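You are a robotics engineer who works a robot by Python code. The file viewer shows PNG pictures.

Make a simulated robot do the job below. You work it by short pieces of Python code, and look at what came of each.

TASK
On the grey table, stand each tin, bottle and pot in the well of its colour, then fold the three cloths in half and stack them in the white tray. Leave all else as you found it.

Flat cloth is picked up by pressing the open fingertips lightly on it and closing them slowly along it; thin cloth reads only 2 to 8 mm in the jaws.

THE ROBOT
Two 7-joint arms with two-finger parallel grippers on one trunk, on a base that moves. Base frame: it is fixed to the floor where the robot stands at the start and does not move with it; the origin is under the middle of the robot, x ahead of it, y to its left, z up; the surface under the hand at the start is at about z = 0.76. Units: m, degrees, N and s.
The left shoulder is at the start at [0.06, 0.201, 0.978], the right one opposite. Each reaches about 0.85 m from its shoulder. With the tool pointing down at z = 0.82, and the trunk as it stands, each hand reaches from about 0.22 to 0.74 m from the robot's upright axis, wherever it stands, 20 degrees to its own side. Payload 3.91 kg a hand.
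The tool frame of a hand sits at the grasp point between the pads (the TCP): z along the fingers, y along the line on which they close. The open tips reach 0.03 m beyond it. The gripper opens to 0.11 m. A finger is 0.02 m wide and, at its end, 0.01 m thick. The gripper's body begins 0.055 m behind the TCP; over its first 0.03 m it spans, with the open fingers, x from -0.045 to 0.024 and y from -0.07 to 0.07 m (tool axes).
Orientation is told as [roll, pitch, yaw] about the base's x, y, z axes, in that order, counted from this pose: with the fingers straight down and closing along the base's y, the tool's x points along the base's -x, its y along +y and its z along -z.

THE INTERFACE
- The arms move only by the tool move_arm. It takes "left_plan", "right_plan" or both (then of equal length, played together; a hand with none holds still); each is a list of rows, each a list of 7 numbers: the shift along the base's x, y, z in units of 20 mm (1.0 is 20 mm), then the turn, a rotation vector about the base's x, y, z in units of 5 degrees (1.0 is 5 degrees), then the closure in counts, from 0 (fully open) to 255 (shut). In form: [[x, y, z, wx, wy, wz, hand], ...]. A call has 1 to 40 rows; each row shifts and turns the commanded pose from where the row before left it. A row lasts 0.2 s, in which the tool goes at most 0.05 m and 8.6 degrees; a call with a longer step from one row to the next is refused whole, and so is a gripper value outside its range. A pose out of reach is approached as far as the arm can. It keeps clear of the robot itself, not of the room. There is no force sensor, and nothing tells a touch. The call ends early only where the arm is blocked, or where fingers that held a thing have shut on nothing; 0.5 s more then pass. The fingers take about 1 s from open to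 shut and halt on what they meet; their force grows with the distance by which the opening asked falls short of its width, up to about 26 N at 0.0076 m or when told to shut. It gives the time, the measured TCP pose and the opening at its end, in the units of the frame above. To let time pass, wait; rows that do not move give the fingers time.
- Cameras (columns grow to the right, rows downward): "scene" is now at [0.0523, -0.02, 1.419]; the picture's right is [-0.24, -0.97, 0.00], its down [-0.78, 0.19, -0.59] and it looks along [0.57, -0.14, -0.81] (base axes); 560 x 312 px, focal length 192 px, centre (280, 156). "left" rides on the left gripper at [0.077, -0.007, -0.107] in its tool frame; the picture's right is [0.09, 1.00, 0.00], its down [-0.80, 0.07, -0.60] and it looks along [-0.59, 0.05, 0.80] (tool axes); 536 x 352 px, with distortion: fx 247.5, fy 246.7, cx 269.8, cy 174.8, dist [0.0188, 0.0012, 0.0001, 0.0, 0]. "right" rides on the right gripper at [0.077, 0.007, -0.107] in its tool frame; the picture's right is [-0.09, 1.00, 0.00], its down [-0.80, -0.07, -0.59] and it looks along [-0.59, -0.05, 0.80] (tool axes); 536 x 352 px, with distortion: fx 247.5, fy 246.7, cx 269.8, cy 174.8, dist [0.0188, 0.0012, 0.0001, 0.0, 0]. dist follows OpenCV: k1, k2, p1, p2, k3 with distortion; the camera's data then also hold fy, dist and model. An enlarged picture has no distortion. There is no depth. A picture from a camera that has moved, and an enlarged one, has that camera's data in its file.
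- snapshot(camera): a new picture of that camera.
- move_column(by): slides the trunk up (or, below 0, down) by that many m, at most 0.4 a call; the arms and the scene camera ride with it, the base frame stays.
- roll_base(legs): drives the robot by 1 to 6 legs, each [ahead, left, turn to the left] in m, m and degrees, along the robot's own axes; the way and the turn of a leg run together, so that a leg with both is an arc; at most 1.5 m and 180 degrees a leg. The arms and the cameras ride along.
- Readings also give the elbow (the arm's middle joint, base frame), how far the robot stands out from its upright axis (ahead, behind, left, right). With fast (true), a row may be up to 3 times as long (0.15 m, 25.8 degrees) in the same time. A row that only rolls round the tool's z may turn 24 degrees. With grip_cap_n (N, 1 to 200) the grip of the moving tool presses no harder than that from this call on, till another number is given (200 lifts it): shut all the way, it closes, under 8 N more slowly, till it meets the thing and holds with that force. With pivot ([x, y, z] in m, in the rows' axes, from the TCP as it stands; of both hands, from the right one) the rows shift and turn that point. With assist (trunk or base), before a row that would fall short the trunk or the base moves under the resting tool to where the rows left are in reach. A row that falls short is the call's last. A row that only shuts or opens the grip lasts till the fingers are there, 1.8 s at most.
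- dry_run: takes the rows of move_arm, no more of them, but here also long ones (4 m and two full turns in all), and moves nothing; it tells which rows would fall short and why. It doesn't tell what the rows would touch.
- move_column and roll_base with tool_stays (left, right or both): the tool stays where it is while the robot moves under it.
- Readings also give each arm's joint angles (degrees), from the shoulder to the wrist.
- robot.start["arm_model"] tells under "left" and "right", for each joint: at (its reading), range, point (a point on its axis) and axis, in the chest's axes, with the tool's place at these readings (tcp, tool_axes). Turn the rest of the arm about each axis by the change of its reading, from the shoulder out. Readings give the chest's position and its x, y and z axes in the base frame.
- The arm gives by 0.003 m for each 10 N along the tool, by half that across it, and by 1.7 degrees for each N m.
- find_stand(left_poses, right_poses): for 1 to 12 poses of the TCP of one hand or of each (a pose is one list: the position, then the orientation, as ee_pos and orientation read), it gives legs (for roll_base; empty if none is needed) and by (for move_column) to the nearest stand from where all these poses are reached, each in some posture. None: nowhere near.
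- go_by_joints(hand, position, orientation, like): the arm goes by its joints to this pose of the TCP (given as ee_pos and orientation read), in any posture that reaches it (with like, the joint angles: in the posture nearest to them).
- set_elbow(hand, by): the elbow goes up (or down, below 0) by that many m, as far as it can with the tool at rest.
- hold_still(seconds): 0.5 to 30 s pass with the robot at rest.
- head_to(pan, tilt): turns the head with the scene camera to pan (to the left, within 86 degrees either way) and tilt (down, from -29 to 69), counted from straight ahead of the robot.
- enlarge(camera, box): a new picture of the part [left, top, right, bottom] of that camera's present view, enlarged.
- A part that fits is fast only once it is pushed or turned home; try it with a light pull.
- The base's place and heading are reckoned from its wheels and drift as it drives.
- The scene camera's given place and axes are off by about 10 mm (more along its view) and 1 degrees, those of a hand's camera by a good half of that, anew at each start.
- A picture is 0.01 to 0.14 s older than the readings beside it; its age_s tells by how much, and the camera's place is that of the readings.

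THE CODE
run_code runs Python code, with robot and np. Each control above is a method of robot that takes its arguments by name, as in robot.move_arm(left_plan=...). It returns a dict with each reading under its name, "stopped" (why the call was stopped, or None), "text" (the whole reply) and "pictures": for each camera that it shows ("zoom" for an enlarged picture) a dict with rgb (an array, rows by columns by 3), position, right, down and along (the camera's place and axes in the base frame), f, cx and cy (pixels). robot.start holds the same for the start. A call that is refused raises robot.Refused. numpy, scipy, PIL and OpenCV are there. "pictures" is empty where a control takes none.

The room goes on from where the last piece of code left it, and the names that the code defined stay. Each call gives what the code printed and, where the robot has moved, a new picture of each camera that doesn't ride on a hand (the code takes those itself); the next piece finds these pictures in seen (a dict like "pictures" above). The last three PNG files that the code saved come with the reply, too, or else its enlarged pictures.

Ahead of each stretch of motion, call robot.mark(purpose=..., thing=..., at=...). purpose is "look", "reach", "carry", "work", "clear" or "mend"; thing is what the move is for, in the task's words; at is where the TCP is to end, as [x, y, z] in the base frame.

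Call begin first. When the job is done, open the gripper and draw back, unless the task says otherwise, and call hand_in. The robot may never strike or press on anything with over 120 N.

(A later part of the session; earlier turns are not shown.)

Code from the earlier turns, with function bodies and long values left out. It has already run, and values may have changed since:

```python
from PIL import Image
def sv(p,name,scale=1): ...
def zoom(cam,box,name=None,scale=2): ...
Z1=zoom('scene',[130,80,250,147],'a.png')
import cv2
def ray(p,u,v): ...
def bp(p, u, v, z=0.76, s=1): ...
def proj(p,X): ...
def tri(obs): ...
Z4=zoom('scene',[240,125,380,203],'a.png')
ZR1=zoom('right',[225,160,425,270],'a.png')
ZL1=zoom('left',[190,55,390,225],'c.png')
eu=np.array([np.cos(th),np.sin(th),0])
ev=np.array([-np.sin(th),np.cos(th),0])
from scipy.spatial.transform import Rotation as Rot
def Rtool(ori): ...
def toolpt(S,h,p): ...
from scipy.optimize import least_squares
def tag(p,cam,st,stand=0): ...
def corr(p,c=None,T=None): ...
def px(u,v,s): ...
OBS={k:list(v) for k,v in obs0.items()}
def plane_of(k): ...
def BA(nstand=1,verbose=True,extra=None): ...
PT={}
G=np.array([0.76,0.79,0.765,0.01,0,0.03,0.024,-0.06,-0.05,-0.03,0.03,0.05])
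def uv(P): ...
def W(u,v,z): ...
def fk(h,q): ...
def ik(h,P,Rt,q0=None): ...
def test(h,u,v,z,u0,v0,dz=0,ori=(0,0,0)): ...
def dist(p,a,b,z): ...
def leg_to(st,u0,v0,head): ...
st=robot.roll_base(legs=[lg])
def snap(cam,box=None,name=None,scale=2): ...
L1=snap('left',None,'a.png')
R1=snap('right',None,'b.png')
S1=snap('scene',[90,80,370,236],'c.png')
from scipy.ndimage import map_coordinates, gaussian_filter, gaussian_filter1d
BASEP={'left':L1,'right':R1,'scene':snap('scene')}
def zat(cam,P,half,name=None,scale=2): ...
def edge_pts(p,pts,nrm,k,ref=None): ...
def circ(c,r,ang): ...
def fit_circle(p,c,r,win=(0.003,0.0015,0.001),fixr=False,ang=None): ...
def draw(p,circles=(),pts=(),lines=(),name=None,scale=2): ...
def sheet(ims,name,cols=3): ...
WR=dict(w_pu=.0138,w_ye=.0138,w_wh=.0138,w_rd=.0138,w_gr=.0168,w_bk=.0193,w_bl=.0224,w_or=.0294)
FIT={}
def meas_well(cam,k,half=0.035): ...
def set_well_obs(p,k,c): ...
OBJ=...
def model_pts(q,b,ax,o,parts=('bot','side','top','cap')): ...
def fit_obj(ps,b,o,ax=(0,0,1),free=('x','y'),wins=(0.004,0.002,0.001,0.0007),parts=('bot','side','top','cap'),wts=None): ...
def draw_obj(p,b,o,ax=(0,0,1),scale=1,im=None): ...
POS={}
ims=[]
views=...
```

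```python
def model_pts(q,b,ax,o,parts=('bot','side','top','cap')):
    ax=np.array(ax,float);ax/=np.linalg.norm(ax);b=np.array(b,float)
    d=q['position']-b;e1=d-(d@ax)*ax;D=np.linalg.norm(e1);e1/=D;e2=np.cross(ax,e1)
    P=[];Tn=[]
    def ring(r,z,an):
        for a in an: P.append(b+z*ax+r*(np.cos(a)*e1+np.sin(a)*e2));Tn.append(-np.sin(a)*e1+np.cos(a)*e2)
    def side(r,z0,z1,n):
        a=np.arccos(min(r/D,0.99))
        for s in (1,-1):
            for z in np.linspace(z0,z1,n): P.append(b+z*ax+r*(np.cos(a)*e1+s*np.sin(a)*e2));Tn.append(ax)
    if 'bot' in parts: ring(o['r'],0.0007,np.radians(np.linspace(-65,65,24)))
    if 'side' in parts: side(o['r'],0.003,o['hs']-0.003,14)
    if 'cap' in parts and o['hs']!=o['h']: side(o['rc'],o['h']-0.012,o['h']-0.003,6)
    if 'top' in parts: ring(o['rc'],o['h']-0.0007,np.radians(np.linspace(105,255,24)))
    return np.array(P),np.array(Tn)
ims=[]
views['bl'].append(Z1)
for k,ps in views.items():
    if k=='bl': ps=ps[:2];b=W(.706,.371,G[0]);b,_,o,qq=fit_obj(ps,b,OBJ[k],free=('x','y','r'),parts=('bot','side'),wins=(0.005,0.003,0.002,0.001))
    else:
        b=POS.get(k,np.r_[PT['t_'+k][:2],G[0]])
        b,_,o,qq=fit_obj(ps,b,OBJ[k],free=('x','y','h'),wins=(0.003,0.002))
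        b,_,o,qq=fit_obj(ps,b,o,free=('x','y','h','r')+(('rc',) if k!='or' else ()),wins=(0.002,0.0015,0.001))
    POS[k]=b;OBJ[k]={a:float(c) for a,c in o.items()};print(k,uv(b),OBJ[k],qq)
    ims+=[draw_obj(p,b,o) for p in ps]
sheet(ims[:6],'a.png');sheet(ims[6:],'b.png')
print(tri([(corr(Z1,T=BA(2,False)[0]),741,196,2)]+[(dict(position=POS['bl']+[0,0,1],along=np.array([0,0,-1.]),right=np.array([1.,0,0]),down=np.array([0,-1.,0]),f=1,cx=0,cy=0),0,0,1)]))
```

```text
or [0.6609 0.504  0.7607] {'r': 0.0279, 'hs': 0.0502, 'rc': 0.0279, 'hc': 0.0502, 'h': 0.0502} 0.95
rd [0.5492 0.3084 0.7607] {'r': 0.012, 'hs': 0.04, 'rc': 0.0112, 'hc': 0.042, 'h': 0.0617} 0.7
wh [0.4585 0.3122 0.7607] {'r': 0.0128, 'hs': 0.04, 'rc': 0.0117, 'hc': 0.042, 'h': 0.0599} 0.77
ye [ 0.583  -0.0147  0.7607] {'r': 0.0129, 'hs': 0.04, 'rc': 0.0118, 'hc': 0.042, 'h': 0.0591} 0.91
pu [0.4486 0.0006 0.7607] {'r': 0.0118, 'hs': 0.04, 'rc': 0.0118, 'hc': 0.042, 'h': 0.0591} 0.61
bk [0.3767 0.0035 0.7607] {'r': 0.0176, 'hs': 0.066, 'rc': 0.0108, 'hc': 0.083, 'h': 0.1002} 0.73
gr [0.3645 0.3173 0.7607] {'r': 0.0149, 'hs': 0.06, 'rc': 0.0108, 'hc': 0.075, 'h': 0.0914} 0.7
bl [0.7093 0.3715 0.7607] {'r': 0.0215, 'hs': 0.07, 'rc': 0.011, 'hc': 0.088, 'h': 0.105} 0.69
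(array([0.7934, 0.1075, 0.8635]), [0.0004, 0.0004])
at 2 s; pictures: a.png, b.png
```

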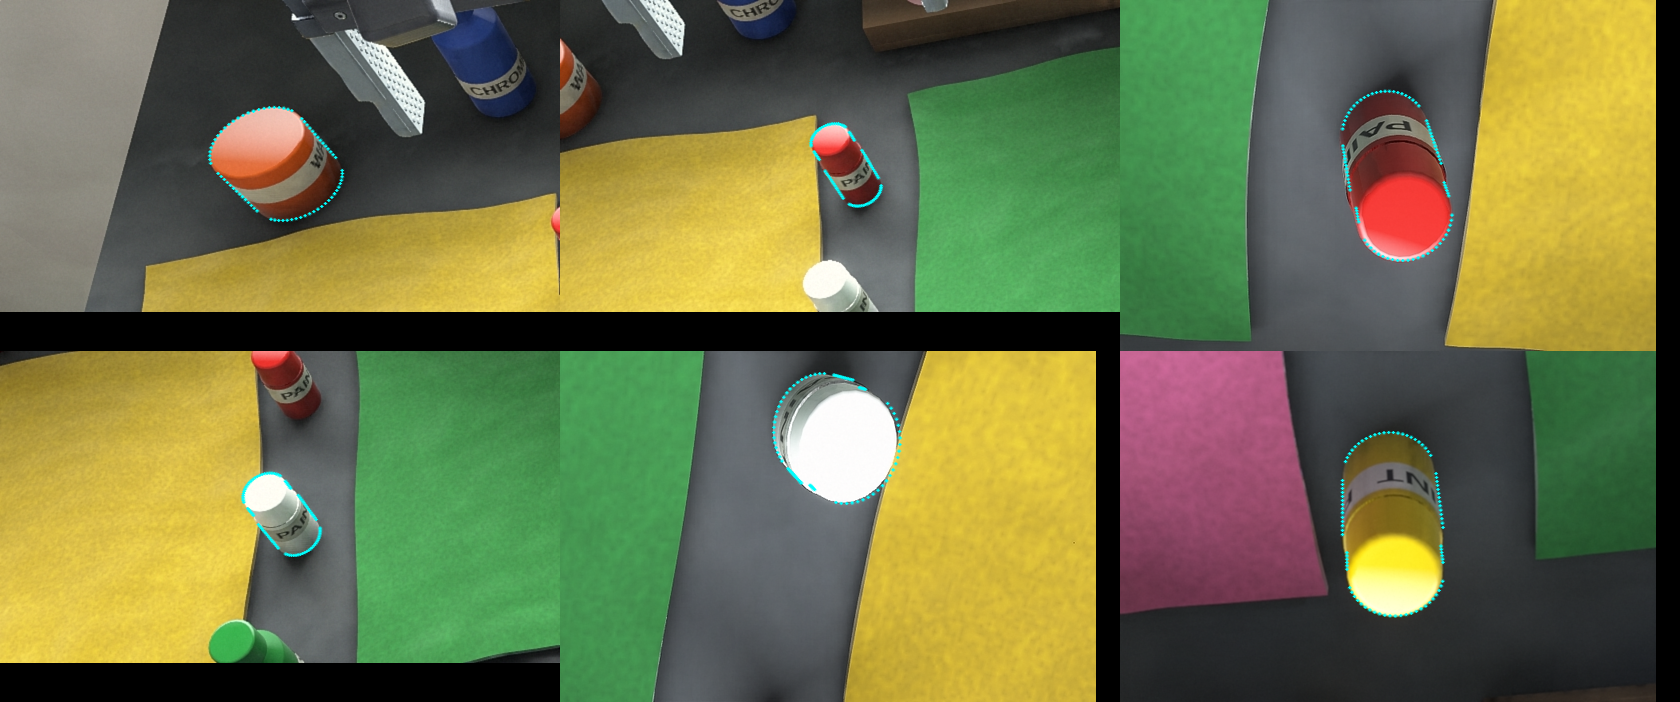

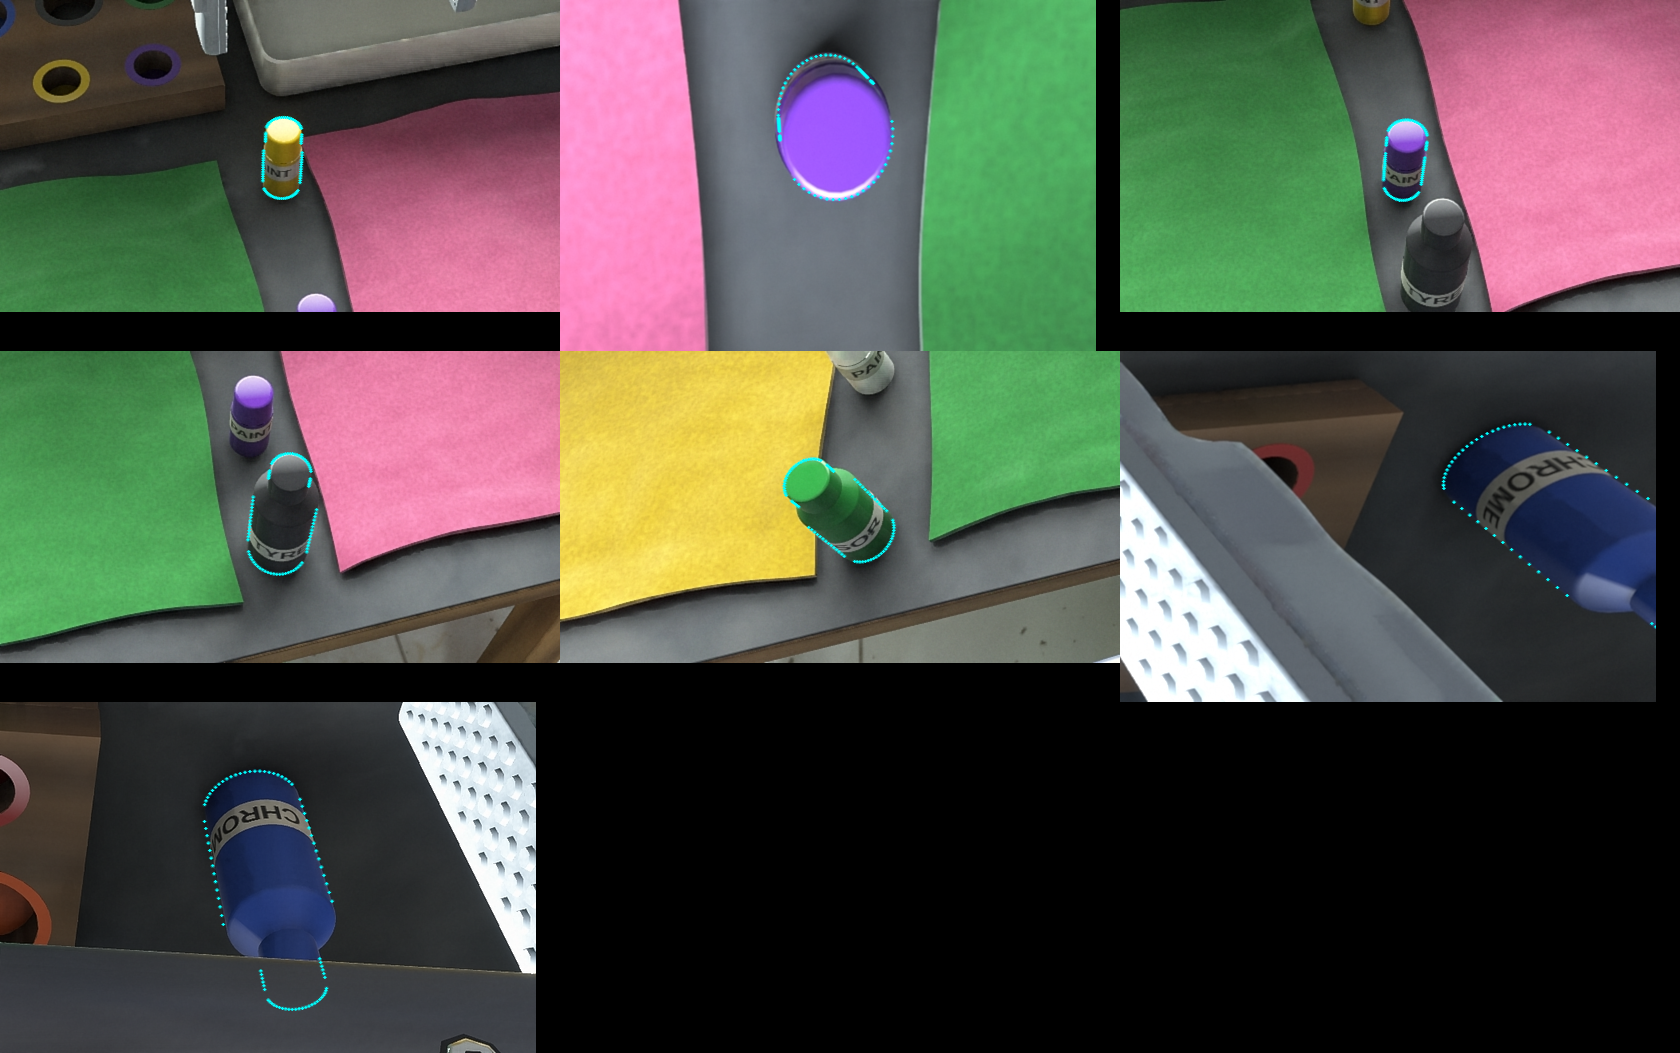

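```python
for k in ('ye','pu','wh','rd'): OBJ[k]=dict(r=.0125,hs=.038,rc=.0116,hc=.042,h=.060)
OBJ['bl'].update(r=.0208,h=.103);OBJ['bk'].update(r=.0177);OBJ['gr'].update(r=.0153)
for key in (('left','w_or'),('left','w_wh'),('right','w_bl')):
    p=FIT[key][0];q=corr(p);c=PT[key[1]];best=[]
    d=(c-q['position'])[:2];a0=np.arctan2(d[1],d[0]);an=a0+np.radians(np.linspace(-30,30,15))
    for z in np.arange(0.758,0.778,0.0005):
        cc=np.r_[c[:2],z];A=proj(q,circ(cc,WR[key[1]]-0.0006,an));B=proj(q,circ(cc,WR[key[1]]+0.0006,an))
        g=lambda X:np.stack([map_coordinates(p['_g'][...,i],[X[:,1],X[:,0]],order=1) for i in range(3)],-1).mean(0)
        best.append((np.linalg.norm(g(A)-g(B)),z))
    print(key,'floor z',max(best))
YAW=-19.9
CMD={h:dict(p=np.array(st[h+'_ee_pos']),R=Rtool(st[h+'_orientation']),w=0.11) for h in('left','right')}
def O(pitch=0,yaw=0,roll=0): return Rtool([roll,pitch,yaw+YAW])
def cnt(w): return float(np.clip(255*(1-w/0.11),0,255))
def make_path(c,wps,v=0.2,wv=35,rnd=0.04,n=None,vend=None):
    # wps: list of (pos,R or None,width or None); returns sampled poses, one per row
    P=[c['p']];Rs=[c['R']];Ws=[c['w']]
    for p,R,w in wps: P.append(np.array(p,float));Rs.append(Rs[-1] if R is None else R);Ws.append(Ws[-1] if w is None else w)
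    RV=[Rot.from_matrix(R@Rs[0].T).as_rotvec() for R in Rs];ka=v/np.radians(wv)
    X=np.array([np.r_[p,r*ka,w*0.3] for p,r,w in zip(P,RV,Ws)]);D=[X[0]]
    ln=lambda d:max(np.linalg.norm(d[:3]),np.linalg.norm(d[3:6]),1e-9)
    for i in range(1,len(X)-1):
        a,b=X[i-1]-X[i],X[i+1]-X[i];la,lb=ln(a),ln(b);r=rnd[i-1] if np.ndim(rnd) else rnd
        A=X[i]+a*min(0.5,r/la);B=X[i]+b*min(0.5,r/lb)
        for t in np.linspace(0,1,12): D.append((1-t)**2*A+2*t*(1-t)*X[i]+t*t*B)
    D.append(X[-1]);D=np.array(D);s=np.r_[0,np.cumsum([ln(d) for d in np.diff(D,axis=0)])];Lh=s[-1]
    ta=0.5;Tt=Lh/v+ta if Lh/v>ta else 2*np.sqrt(Lh/v*ta)
    if n is None: n=max(2,int(np.ceil(Tt/0.2)))
    tt=np.linspace(0,1,400);fa=min(0.5,ta/(n*0.2));vel=np.minimum(1,np.minimum(tt,1-tt)/fa);ss=np.cumsum(vel);ss=ss/ss[-1]*Lh
    sn=np.interp(np.arange(1,n+1)/n,tt,ss);Y=np.stack([np.interp(sn,s,D[:,j]) for j in range(7)],1);Y[-1]=X[-1]
    return [(y[:3],Rot.from_rotvec(y[3:6]/ka).as_matrix()@Rs[0],y[6]/0.3) for y in Y]
def to_rows(c,poses):
    rows=[];p,R=c['p'],c['R']
    for P,Rn,w in poses:
        rows.append([float(a) for a in np.r_[(P-p)/0.02,np.degrees(Rot.from_matrix(Rn@R.T).as_rotvec())/5,cnt(w)]]);p,R=P,Rn
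    return rows
def report(h):
    e=np.array(st[h+'_ee_pos'])-CMD[h]['p'];a=np.degrees(Rot.from_matrix(Rtool(st[h+'_orientation'])@CMD[h]['R'].T).as_rotvec())
    print(h,'uvz',uv(st[h+'_ee_pos']),'err mm',(uv(e)*1000).round(1),'deg',uv(a).round(1),'open',st[h+'_opening'],'q',st[h+'_joint angles'])
def play(plans,dry=False,**kw):
    global st
    n=max(len(v) for v in plans.values());args={}
    for h,ps in plans.items():
        ps=list(ps)+[ps[-1]]*(n-len(ps));plans[h]=ps;args[h+'_plan']=to_rows(CMD[h],ps)
    if dry: r=robot.dry_run(**args);print(r['text']);return r
    st=robot.move_arm(**args,**kw)
    for h,ps in plans.items(): CMD[h]=dict(p=np.array(ps[-1][0]),R=ps[-1][1],w=ps[-1][2])
    print('t',st['time_s'],'rows',n,'stopped',st['stopped'])
    for h in plans: report(h)
    if st['stopped']: print(st['text'])
    return st
def mark(purpose,thing,at): robot.mark(purpose=purpose,thing=thing,at=[round(float(a),4) for a in at])
def grasp_pose(k,htip,pitch,yaw,b=None):
    # the axis of the thing runs through the pads 12 mm from the tips
    R=O(pitch,yaw);b=POS[k] if b is None else b
    low=0.03*np.cos(np.radians(pitch))+0.01*abs(np.sin(np.radians(pitch)))
    p=np.array(b)+[0,0,htip+low];p[:2]-=(R[:,2]*0.018)[:2];return p,R
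gp,gR=grasp_pose('or',0.027,-10,10)
pl={'left':make_path(CMD['left'],[(gp+[0,0,0.11]-eu*0.02-ev*0.02,gR,0.085),(gp+[0,0,0.04],gR,0.085)],rnd=0.06)}
play(pl,dry=True)
mark('reach','orange tin',gp)
play(pl);print(st['text']);print(st['pictures'].keys())
def look(h,name=None):
    BASEP[h]=snap(h,None,name);BASEP['scene']=snap('scene');return BASEP[h]
look('left','a.png')
p=zat('left',POS['or']+[0,0,.025],0.05)
b,_,o,qq=fit_obj([p],POS['or'],OBJ['or'],free=('x','y'));print(uv(b),o,qq)
b2,_,o2,qq=fit_obj([p],b,OBJ['or'],free=('x','y','z','h'),wins=(.002,.001));print(uv(b2),o2,qq)
Image.fromarray(draw_obj(p,b,o,scale=2)).save('b.png')
```

```text
('left', 'w_or') floor z (np.float64(2.8193827865965995), np.float64(0.7659999999999991))
('left', 'w_wh') floor z (np.float64(5.171884081093832), np.float64(0.7649999999999992))
('right', 'w_bl') floor z (np.float64(1.4661453217040636), np.float64(0.7659999999999991))
every row is in reach
t 5.0 rows 11 stopped None
left uvz [0.6565 0.5036 0.8597] err mm [-1.3  0.2  0.7] deg [-0.1  0.1 -0.1] open 0.0861 q [6.9, 37.9, -9.3, 78.6, -16.7, 49.9, 4.1]
time_s: 5.0
left_ee_pos: [0.7887, 0.2501, 0.8597]
left_orientation: [-0.1, -9.9, -10.0]
left_opening: 0.0861
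left_joint angles: [6.9, 37.9, -9.3, 78.6, -16.7, 49.9, 4.1]
left_elbow: [0.49, 0.321, 1.22]
right_ee_pos: [0.4637, -0.1805, 1.0413]
right_orientation: [0.0, 0.1, -20.1]
right_opening: 0.11
right_joint angles: [-15.4, 13.0, 5.5, 93.6, -20.1, 81.4, 25.2]
right_elbow: [0.155, -0.208, 1.294]
left joints allow a turn about the tool's z of: [200.0, -210.0]
trunk travel left (down, up): [-0.422, 0.168]
robot x, y, heading: [0.1336, 0.1147, -20.1]
stands out: [0.61, 0.29, 0.41, 0.37]
chest position: [0.133, 0.1151, 0.9774]
chest axes: [[0.9388, -0.3445, -0.0019], [0.3445, 0.9388, -0.0003], [0.0019, -0.0004, 1.0]]
head pan, tilt: [-13.9, 53.7]
dict_keys([])
[0.6612 0.504  0.7607] {'r': 0.0279, 'hs': 0.0502, 'rc': 0.0279, 'hc': 0.0502, 'h': 0.0502} 1.0
[0.6613 0.504  0.7607] {'r': 0.0279, 'hs': np.float64(0.0496), 'rc': 0.0279, 'hc': np.float64(0.0496), 'h': np.float64(0.0496)} 0.99
at 5 s; pictures: scene, a.png, b.png
```

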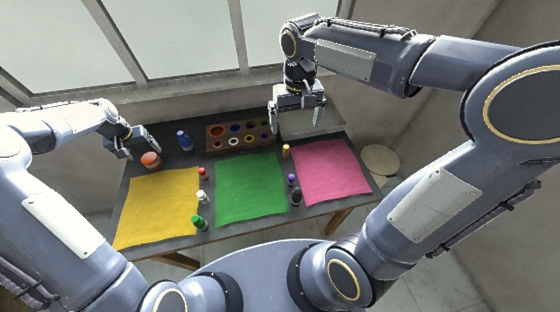

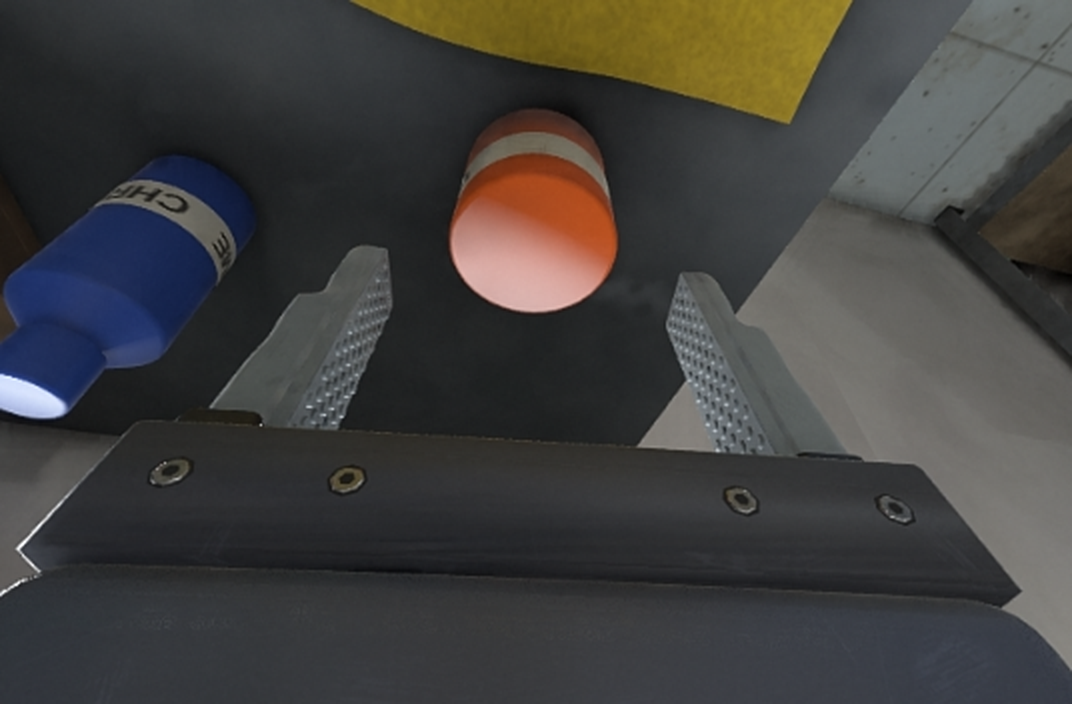

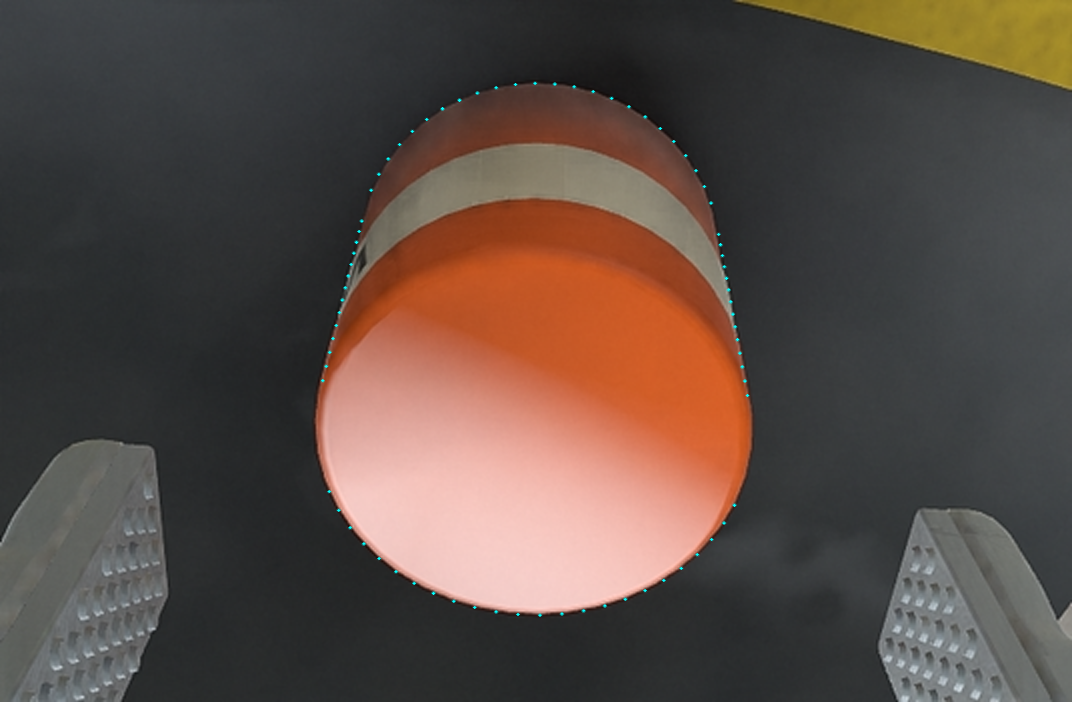

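```python
def sync(h):
    CMD[h]['p']=np.array(st[h+'_ee_pos'])
def hold(h,w,n=1,last=None):
    c=last if last is not None else (CMD[h]['p'],CMD[h]['R'],CMD[h]['w']);return [(c[0],c[1],w)]*n
HELD={}
def grasp(h,k,htip,pitch,yaw,wopen,force=15):
    sync(h);gp,gR=grasp_pose(k,htip,pitch,yaw)
    ps=make_path(CMD[h],[(gp,gR,wopen)],v=0.1)
    play({h:ps+hold(h,0,1,ps[-1])},grip_cap_n=force)
    sync(h);Rm=Rtool(st[h+'_orientation']);b=Rm.T@(POS[k]-CMD[h]['p']);print('base in tool',b);b[1]=(Rm.T@np.array([0,0,1.]))[1]*b[2]*-1*0
    HELD[h]=dict(k=k,b=b,ax=Rm.T@np.array([0,0,1.]))
def held_world(h):
    Rm=Rtool(st[h+'_orientation']);return np.array(st[h+'_ee_pos'])+Rm@HELD[h]['b'],Rm@HELD[h]['ax']
def meas_held(h,name=None,free=('x','y'),parts=('bot','side','cap','top')):
    b,ax=held_world(h);o=OBJ[HELD[h]['k']]
    p=zat(h,b+[0,0,o['h']*0.4],max(0.04,o['h']*0.55))
    b2,ax2,_,qq=fit_obj([p],b,o,ax,free=free,wins=(0.002,0.001,0.0007),parts=parts)
    print('held: pred',uv(b),'meas',uv(b2),'tilt deg',np.degrees(uv(ax2)[:2]).round(1),qq)
    im=draw_obj(p,b2,o,ax2,scale=2)
    if name: Image.fromarray(im).save(name)
    return p,b2,ax2,im
POS['or']=b
grasp('left','or',0.025,-10,10,0.072)
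look('left')
meas_held('left','a.png');meas_held('left',None,('x','y','ax','ay'));
```

```text
t 8.1 rows 6 stopped None
left uvz [0.6587 0.503  0.8172] err mm [ 0.5 -0.4  0.2] deg [-0.   0.2 -0.1] open 0.0548 q [8.2, 42.1, -9.7, 79.5, -16.8, 44.5, 4.4]
base in tool [0.007  0.0005 0.0561]
held: pred [0.6613 0.5035 0.7607] meas [0.6617 0.5037 0.7607] tilt deg [0. 0.] 0.99
held: pred [0.6613 0.5035 0.7607] meas [0.662  0.5038 0.7607] tilt deg [-1.3 -0.4] 1.0
at 8 s; pictures: scene, a.png
```

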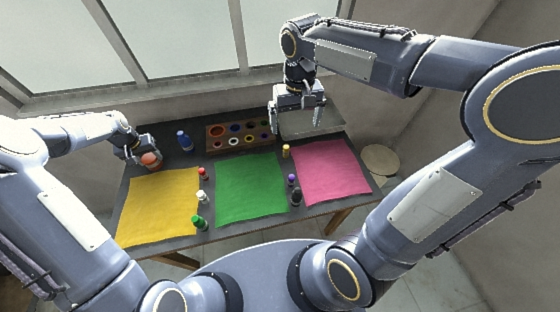

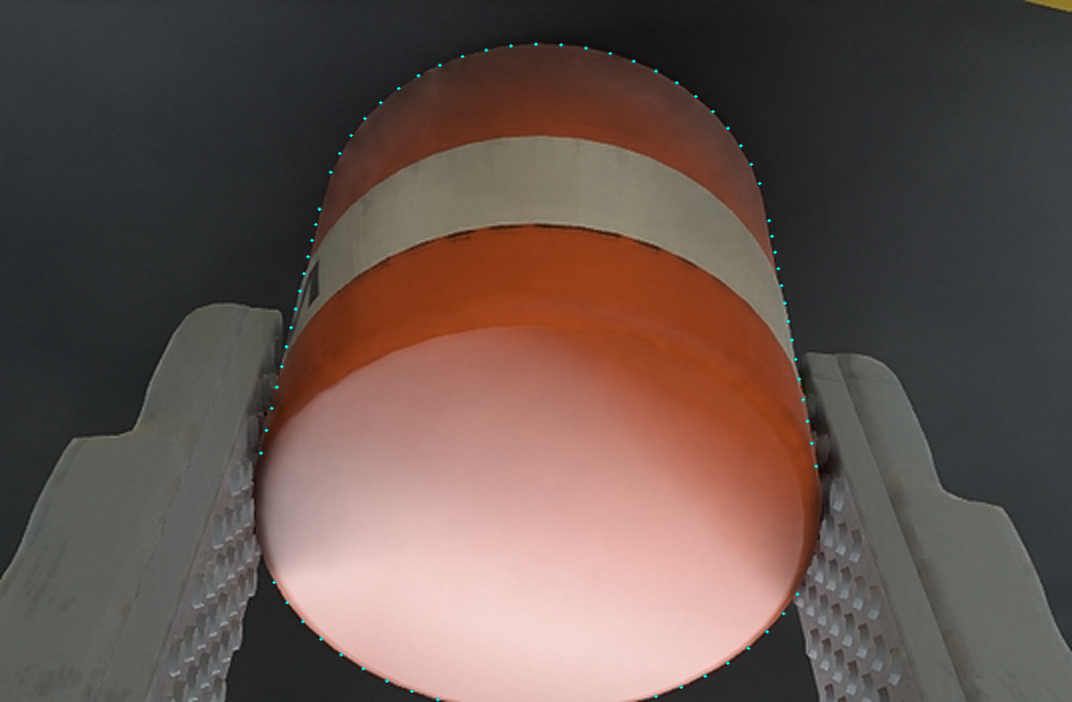

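```python
ZR=0.7858;ZF_=0.7655
def upd_held(h,b,ax=None):
    Rm=Rtool(st[h+'_orientation']);HELD[h]['b']=Rm.T@(b-np.array(st[h+'_ee_pos']))
    if ax is not None: HELD[h]['ax']=Rm.T@ax
def tcp_for(h,b,R): return np.array(b)-R@HELD[h]['b']
def carry(h,via,pitch,yaw,thing,hover=0.007,rnd=0.05,v=0.2):
    sync(h);k=HELD[h]['k'];R=O(pitch,yaw);c=PT['w_'+k]
    wps=[(tcp_for(h,W(*p[:3]),O(pitch,p[3])),O(pitch,p[3]),None) for p in via]+[(tcp_for(h,np.r_[c[:2],ZR+hover],R),R,None)]
    pl={h:make_path(CMD[h],wps,v=v,rnd=rnd)}
    r=play(pl,dry=True)
    if 'every row' not in r['text']: return
    mark('carry',thing,tcp_for(h,np.r_[c[:2],ZF_],R));play(pl)
def check(h,ang=100):
    look(h,'a.png');k='w_'+HELD[h]['k']
    p,b,ax,im=meas_held(h);meas_held(h,None,('x','y','ax','ay'))
    q=corr(p);pw=zat(h,PT[k],WR[k]+0.02);d=(q['position']-PT[k]);a0=np.arctan2(d[1],d[0]);an=a0+np.radians(np.linspace(-ang,ang,60))
    co,ro,qo=fit_circle(pw,PT[k],WR[k]+0.0062,win=(0.002,0.001,0.0007),ang=an,fixr=True)
    print('well',uv(co),round(qo,2),'prior',uv(PT[k]),'need mm',(uv(co-b)*1000).round(1))
    for kk in WR:
        if kk!=k and kk not in DONE and np.linalg.norm(PT[kk]-PT[k])<0.085:
            try:
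                pk=zat(h,PT[kk],WR[kk]+0.015);c2,r2,q2=fit_circle(pk,PT[kk],WR[kk]+0.0062,win=(0.002,0.001,0.0007))
                if q2>0.5: print('  ',kk,'offset mm',(uv(c2-PT[kk])*1000).round(1),round(r2,4),round(q2,2))
            except Exception as e: pass
    Image.fromarray(draw_obj(pw,b,OBJ[HELD[h]['k']],ax,2,draw(pw,[(co,ro)]))).save('b.png')
    return b,co
DONE=set()
upd_held('left',W(0.6617,0.5037,0.7607))
carry('left',[(0.662,0.50,0.885,10),(0.70,0.37,0.893,5),(0.7653,0.252,0.875,0)],-10,0,'orange tin')
bb,cc=check('left')
```

```text
every row is in reach
t 12.1 rows 14 stopped None
left uvz [0.7628 0.2508 0.8495] err mm [-0.2  0.2  0.2] deg [ 0.2 -0.   0. ] open 0.0548 q [-14.1, 63.6, -6.0, 48.1, -18.3, 63.3, 17.7]
held: pred [0.766  0.2511 0.793 ] meas [0.766  0.2511 0.793 ] tilt deg [-0.2 -0.2] 0.9
held: pred [0.766  0.2511 0.793 ] meas [0.7663 0.2511 0.793 ] tilt deg [-1.5 -0.4] 0.91
well [0.7668 0.251  0.7858] 0.98 prior [0.7663 0.2507 0.7858] need mm [ 0.8 -0.1 -7.2]
   w_bl offset mm [ 0.4 -0.5  0. ] 0.0288 1.0
at 12 s; pictures: scene, a.png, b.png
```

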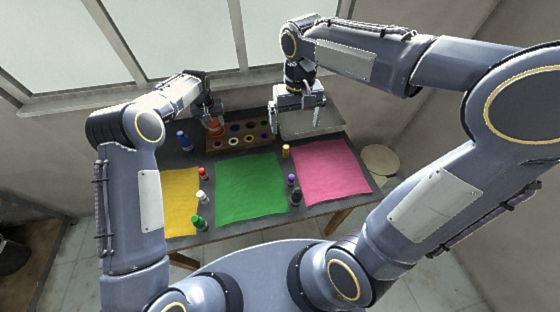

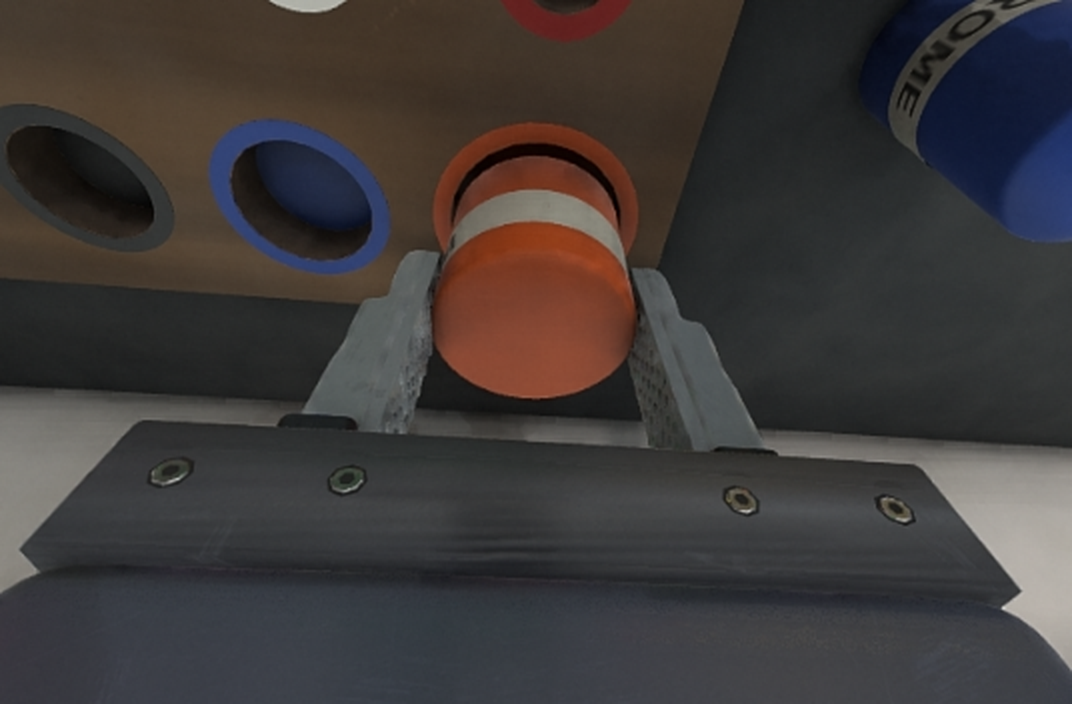

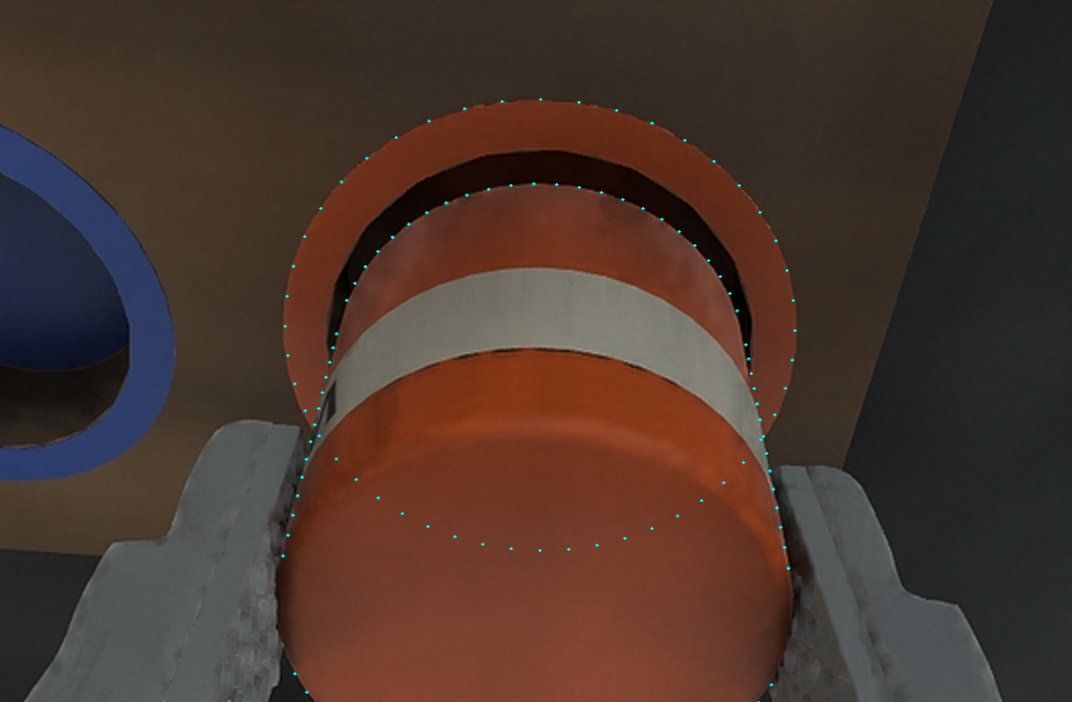

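```python
def insert(h,b,c,gap=0.0004):
    sync(h);d=np.r_[(c-b)[:2],0];p=CMD[h]['p'];dz=ZF_+gap-b[2]
    ps=make_path(CMD[h],[(p+d+[0,0,-0.003],None,None),(p+d+[0,0,dz],None,None)],v=0.05,rnd=0.002)
    play({h:ps});look(h,'a.png')
    bb,ax=held_world(h);o=OBJ[HELD[h]['k']];pz=zat(h,bb+[0,0,o['h']*0.5],max(0.04,o['h']*0.55))
    Image.fromarray(draw_obj(pz,bb,o,ax,2)).save('b.png');print('bottom',uv(bb))
insert('left',bb,cc-eu*0.0002)
```

```text
t 13.5 rows 6 stopped None
left uvz [0.7634 0.2505 0.8251] err mm [-0.  -0.2  2.7] deg [ 0.1 -0.2  0. ] open 0.0548 q [-13.4, 65.4, -6.2, 49.0, -18.4, 60.3, 18.0]
bottom [0.7669 0.2507 0.7686]
at 14 s; pictures: scene, a.png, b.png
```

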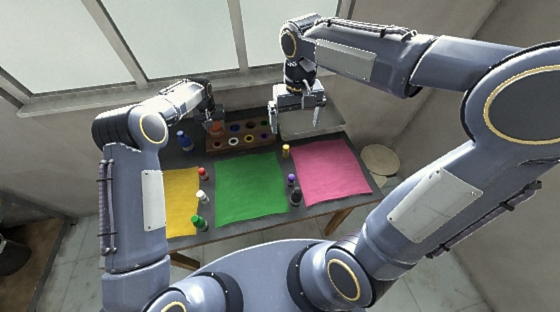

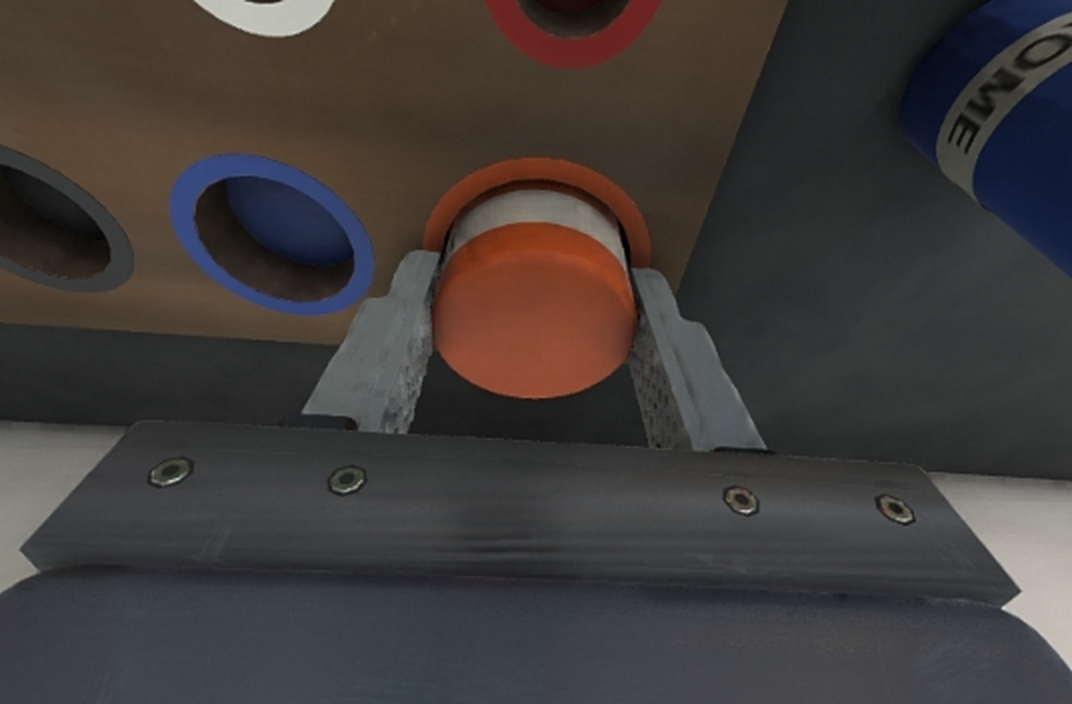

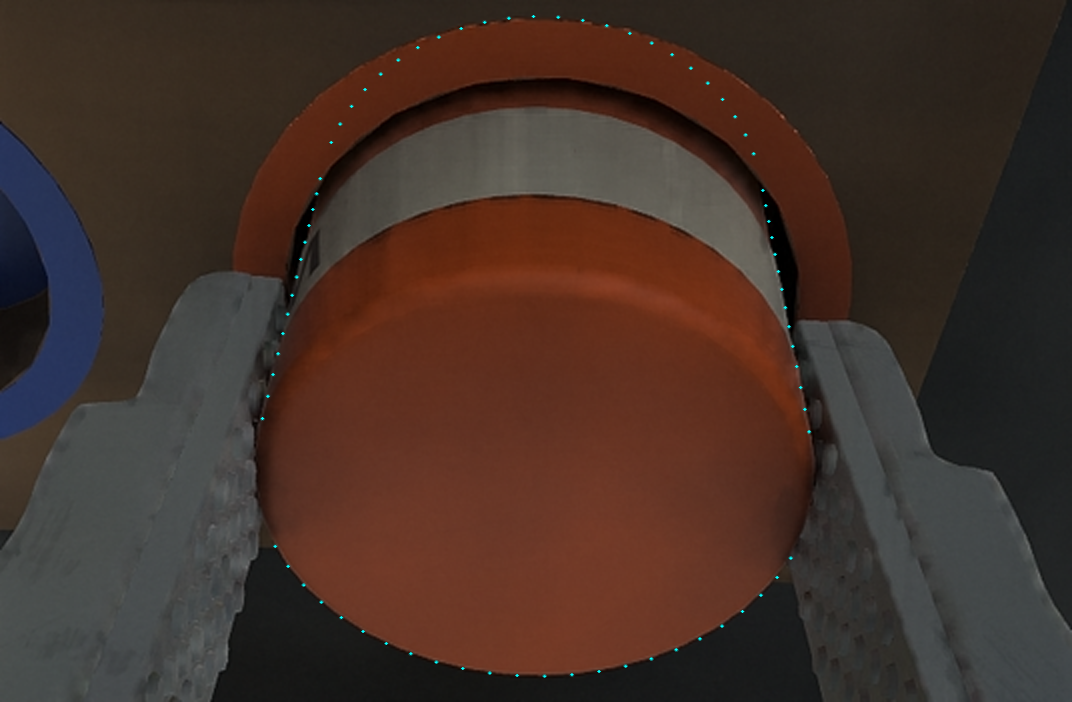

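```python
ps=[zat('scene',POS['bl']+[0,0,.05],0.07),zat('left',POS['bl']+[0,0,.04],0.06)]
b,_,o,qq=fit_obj(ps,POS['bl'],OBJ['bl'],free=('x','y','h','r'),wins=(0.003,0.002,0.001));print(uv(b),o,qq)
sheet([draw_obj(p,b,o) for p in ps],'c.png',2)
if qq>0.6: POS['bl']=b;OBJ['bl'].update(h=float(o['h']),r=float(o['r']))
def release(h,w,thing):
    k=HELD[h]['k'];mark('clear',thing,st[h+'_ee_pos']);play({h:hold(h,w,1)});DONE.add(k);sync(h)
release('left',0.068,'orange tin')
gp,gR=grasp_pose('bl',0.038,-12,0);p0=CMD['left']['p']
pl={'left':make_path(CMD['left'],[(np.r_[p0[:2],0.905],None,None),(np.r_[gp[:2],0.93],gR,0.068),(gp+[0,0,0.03],gR,0.068)],rnd=0.035)}
r=play(pl,dry=True)
mark('reach','blue bottle',gp);play(pl)
def refine(h,k):
    look(h,'a.png');o=OBJ[k];p=zat(h,POS[k]+[0,0,o['h']*0.4],max(0.04,o['h']*0.55))
    b,_,o2,qq=fit_obj([p],POS[k],o,free=('x','y'),wins=(0.003,0.002,0.001));print(k,'was',uv(POS[k]),'now',uv(b),qq)
    print(fit_obj([p],b,o,free=('x','y','r','h','rc'),wins=(0.002,0.001))[2:])
    Image.fromarray(draw_obj(p,b,o,scale=2)).save('b.png')
    if qq>0.55 and np.linalg.norm(b-POS[k])<0.004: POS[k]=b;return True
    return False
refine('left','bl')
```

```text
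[0.7089 0.372  0.7607] {'r': np.float64(0.0213), 'hs': 0.07, 'rc': 0.011, 'hc': 0.088, 'h': np.float64(0.1034)} 0.77
t 14.4 rows 1 stopped None
left uvz [0.7635 0.2504 0.8221] err mm [ 0.  -0.3 -0.3] deg [ 0.1 -0.1  0.1] open 0.0678 q [-13.4, 65.6, -6.3, 49.1, -18.4, 60.1, 18.1]
every row is in reach
t 16.7 rows 10 stopped None
left uvz [0.7051 0.3728 0.8601] err mm [-0.1  0.8 -0. ] deg [ 0.2  0.1 -0.1] open 0.0678 q [-5.5, 45.9, -7.6, 72.9, -18.9, 50.7, 9.6]
bl was [0.7089 0.372  0.7607] now [0.7095 0.3719 0.7607] 0.94
({'r': np.float64(0.021), 'hs': 0.07, 'rc': np.float64(0.0111), 'hc': 0.088, 'h': np.float64(0.1034)}, 0.95)
at 17 s; pictures: scene, c.png, a.png, b.png
```

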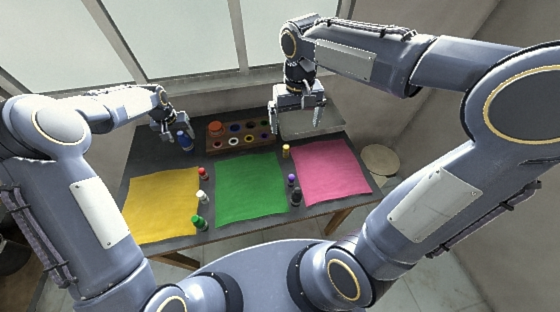

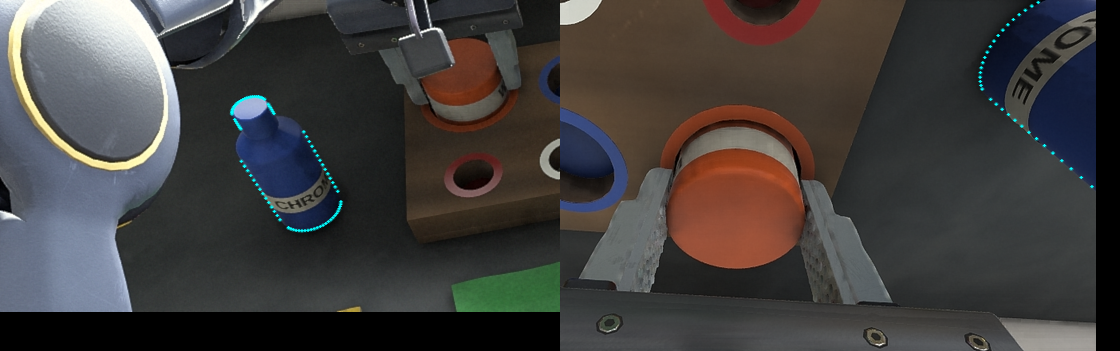

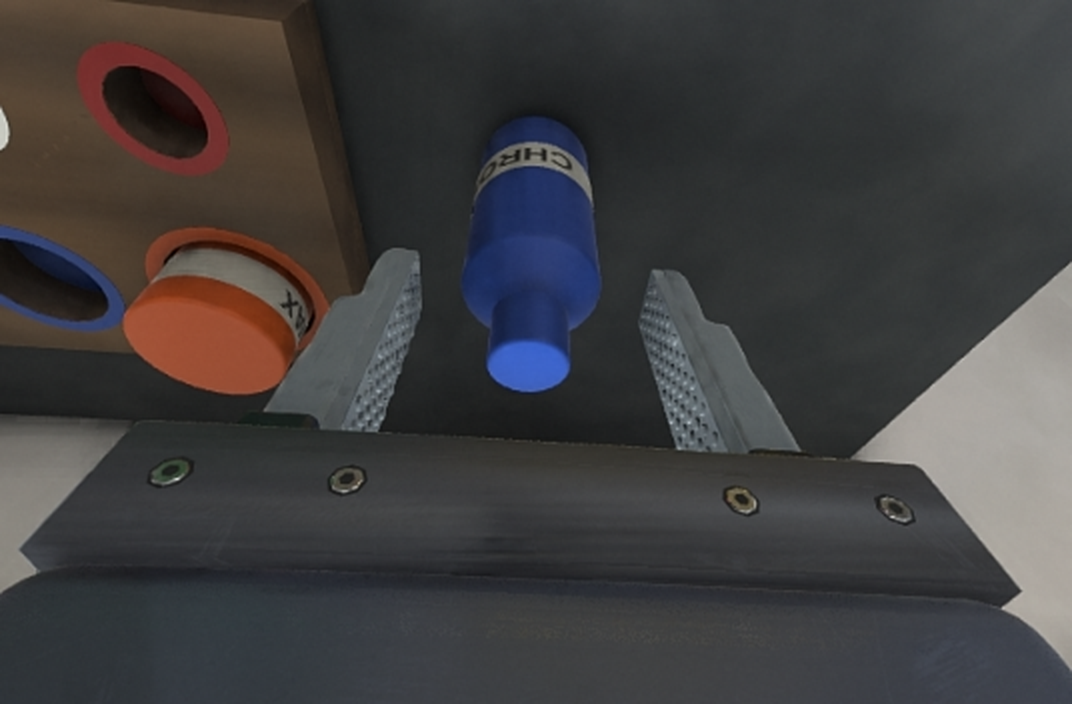

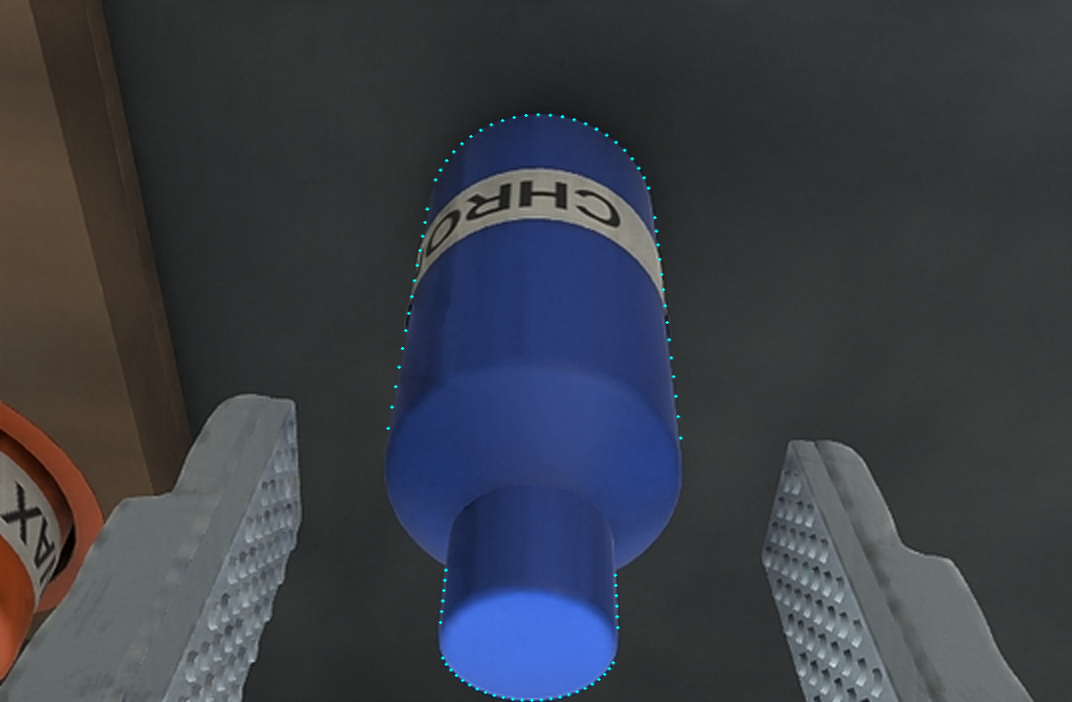

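```python
c=np.r_[PT['w_or'][:2],0.817]
pa=zat('left',c,0.04);pb=zat('scene',c,0.04)
b,ax,o,qq=fit_obj([pa,pb],np.r_[c[:2],0.7665],OBJ['or'],free=('x','y','z'),parts=('side','top'),wins=(0.003,0.002,0.001));print(uv(b),qq)
ims=[draw_obj(p,b,o) for p in (pa,pb)]
for cam,k in (('left','w_bl'),('left','w_rd')):
    p=zat(cam,PT[k],0.035);ims.append(draw(p,[(PT[k],WR[k]),(np.r_[PT[k][:2],0.7655],WR[k])],scale=1))
sheet(ims,'a.png',2)
```

```text
[0.7662 0.2505 0.7684] 0.76
at 17 s; pictures: a.png
```

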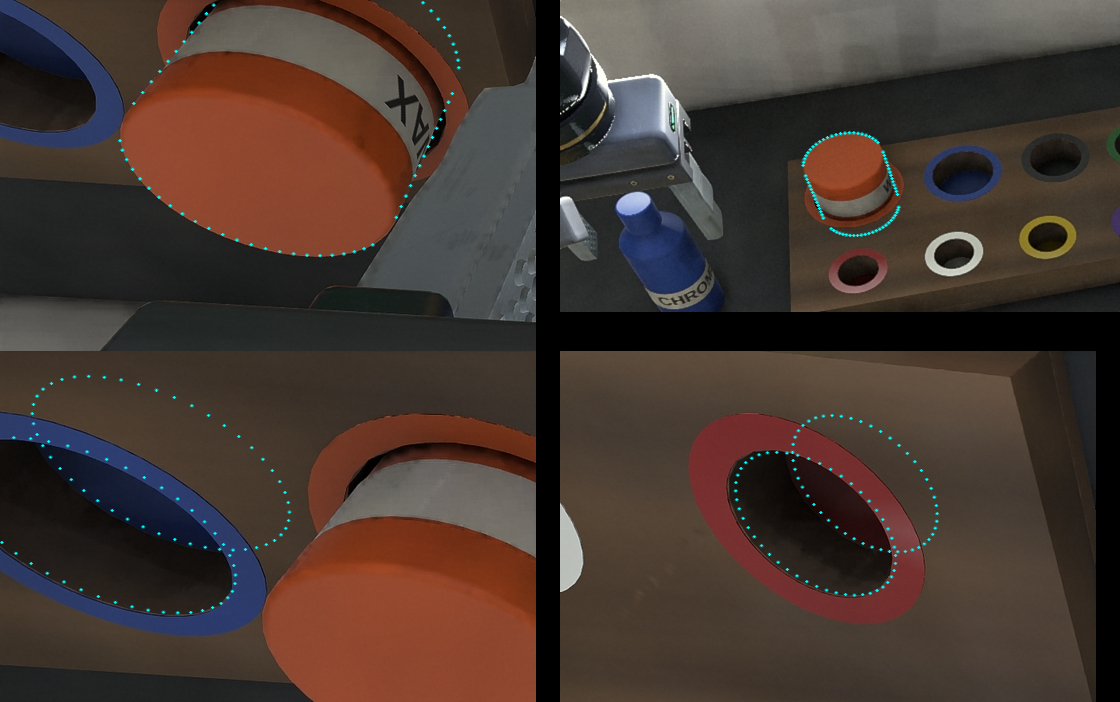

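```python
ZF_=0.7684
OBJ['bl'].update(r=0.021)
PT['w_bl']=PT['w_bl']+W(0.0004,-0.0003,0)
def grasp_ck(h,k,htip,pitch,yaw,wopen):
    grasp(h,k,htip,pitch,yaw,wopen);look(h)
    p,b,ax,im=meas_held(h,'c.png')
    ok=abs(st[h+'_opening']-2*OBJ[k]['r'])<0.004 and np.linalg.norm(b-held_world(h)[0])<0.003
    if ok: upd_held(h,b)
    return ok
if grasp_ck('left','bl',0.038,-12,0,0.058):
    carry('left',[(0.712,0.368,0.835,0),(0.745,0.26,0.842,0),(0.766,0.172,0.835,0)],-12,0,'blue bottle',rnd=0.04)
    bb,cc=check('left')
```

```text
t 19.0 rows 5 stopped None
left uvz [0.7057 0.3719 0.8298] err mm [-0.   0.  -0.3] deg [ 0.   0.1 -0.1] open 0.0405 q [-4.6, 48.6, -7.9, 74.0, -19.1, 46.8, 9.9]
base in tool [0.0106 0.     0.0684]
held: pred [0.7095 0.3719 0.7607] meas [0.7095 0.3719 0.7607] tilt deg [0. 0.] 0.85
every row is in reach
t 21.4 rows 10 stopped None
left uvz [0.7641 0.1702 0.8618] err mm [ 0.7 -1.  -0.1] deg [0.1 0.2 0. ] open 0.0403 q [-21.5, 68.8, -7.1, 40.8, -17.7, 66.4, 23.9]
held: pred [0.7677 0.1704 0.7927] meas [0.7677 0.1704 0.7927] tilt deg [ 0.1 -0.1] 0.73
held: pred [0.7677 0.1704 0.7927] meas [0.7674 0.1702 0.7927] tilt deg [2.1 0.1] 0.81
well [0.7669 0.1721 0.7858] 1.0 prior [0.7673 0.1713 0.7858] need mm [-0.8  1.7 -6.9]
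   w_bk offset mm [ 0.5 -0.   0. ] 0.0258 1.0
   w_or offset mm [1.  1.4 0. ] 0.0359 0.65
at 21 s; pictures: scene, c.png, a.png, b.png
```

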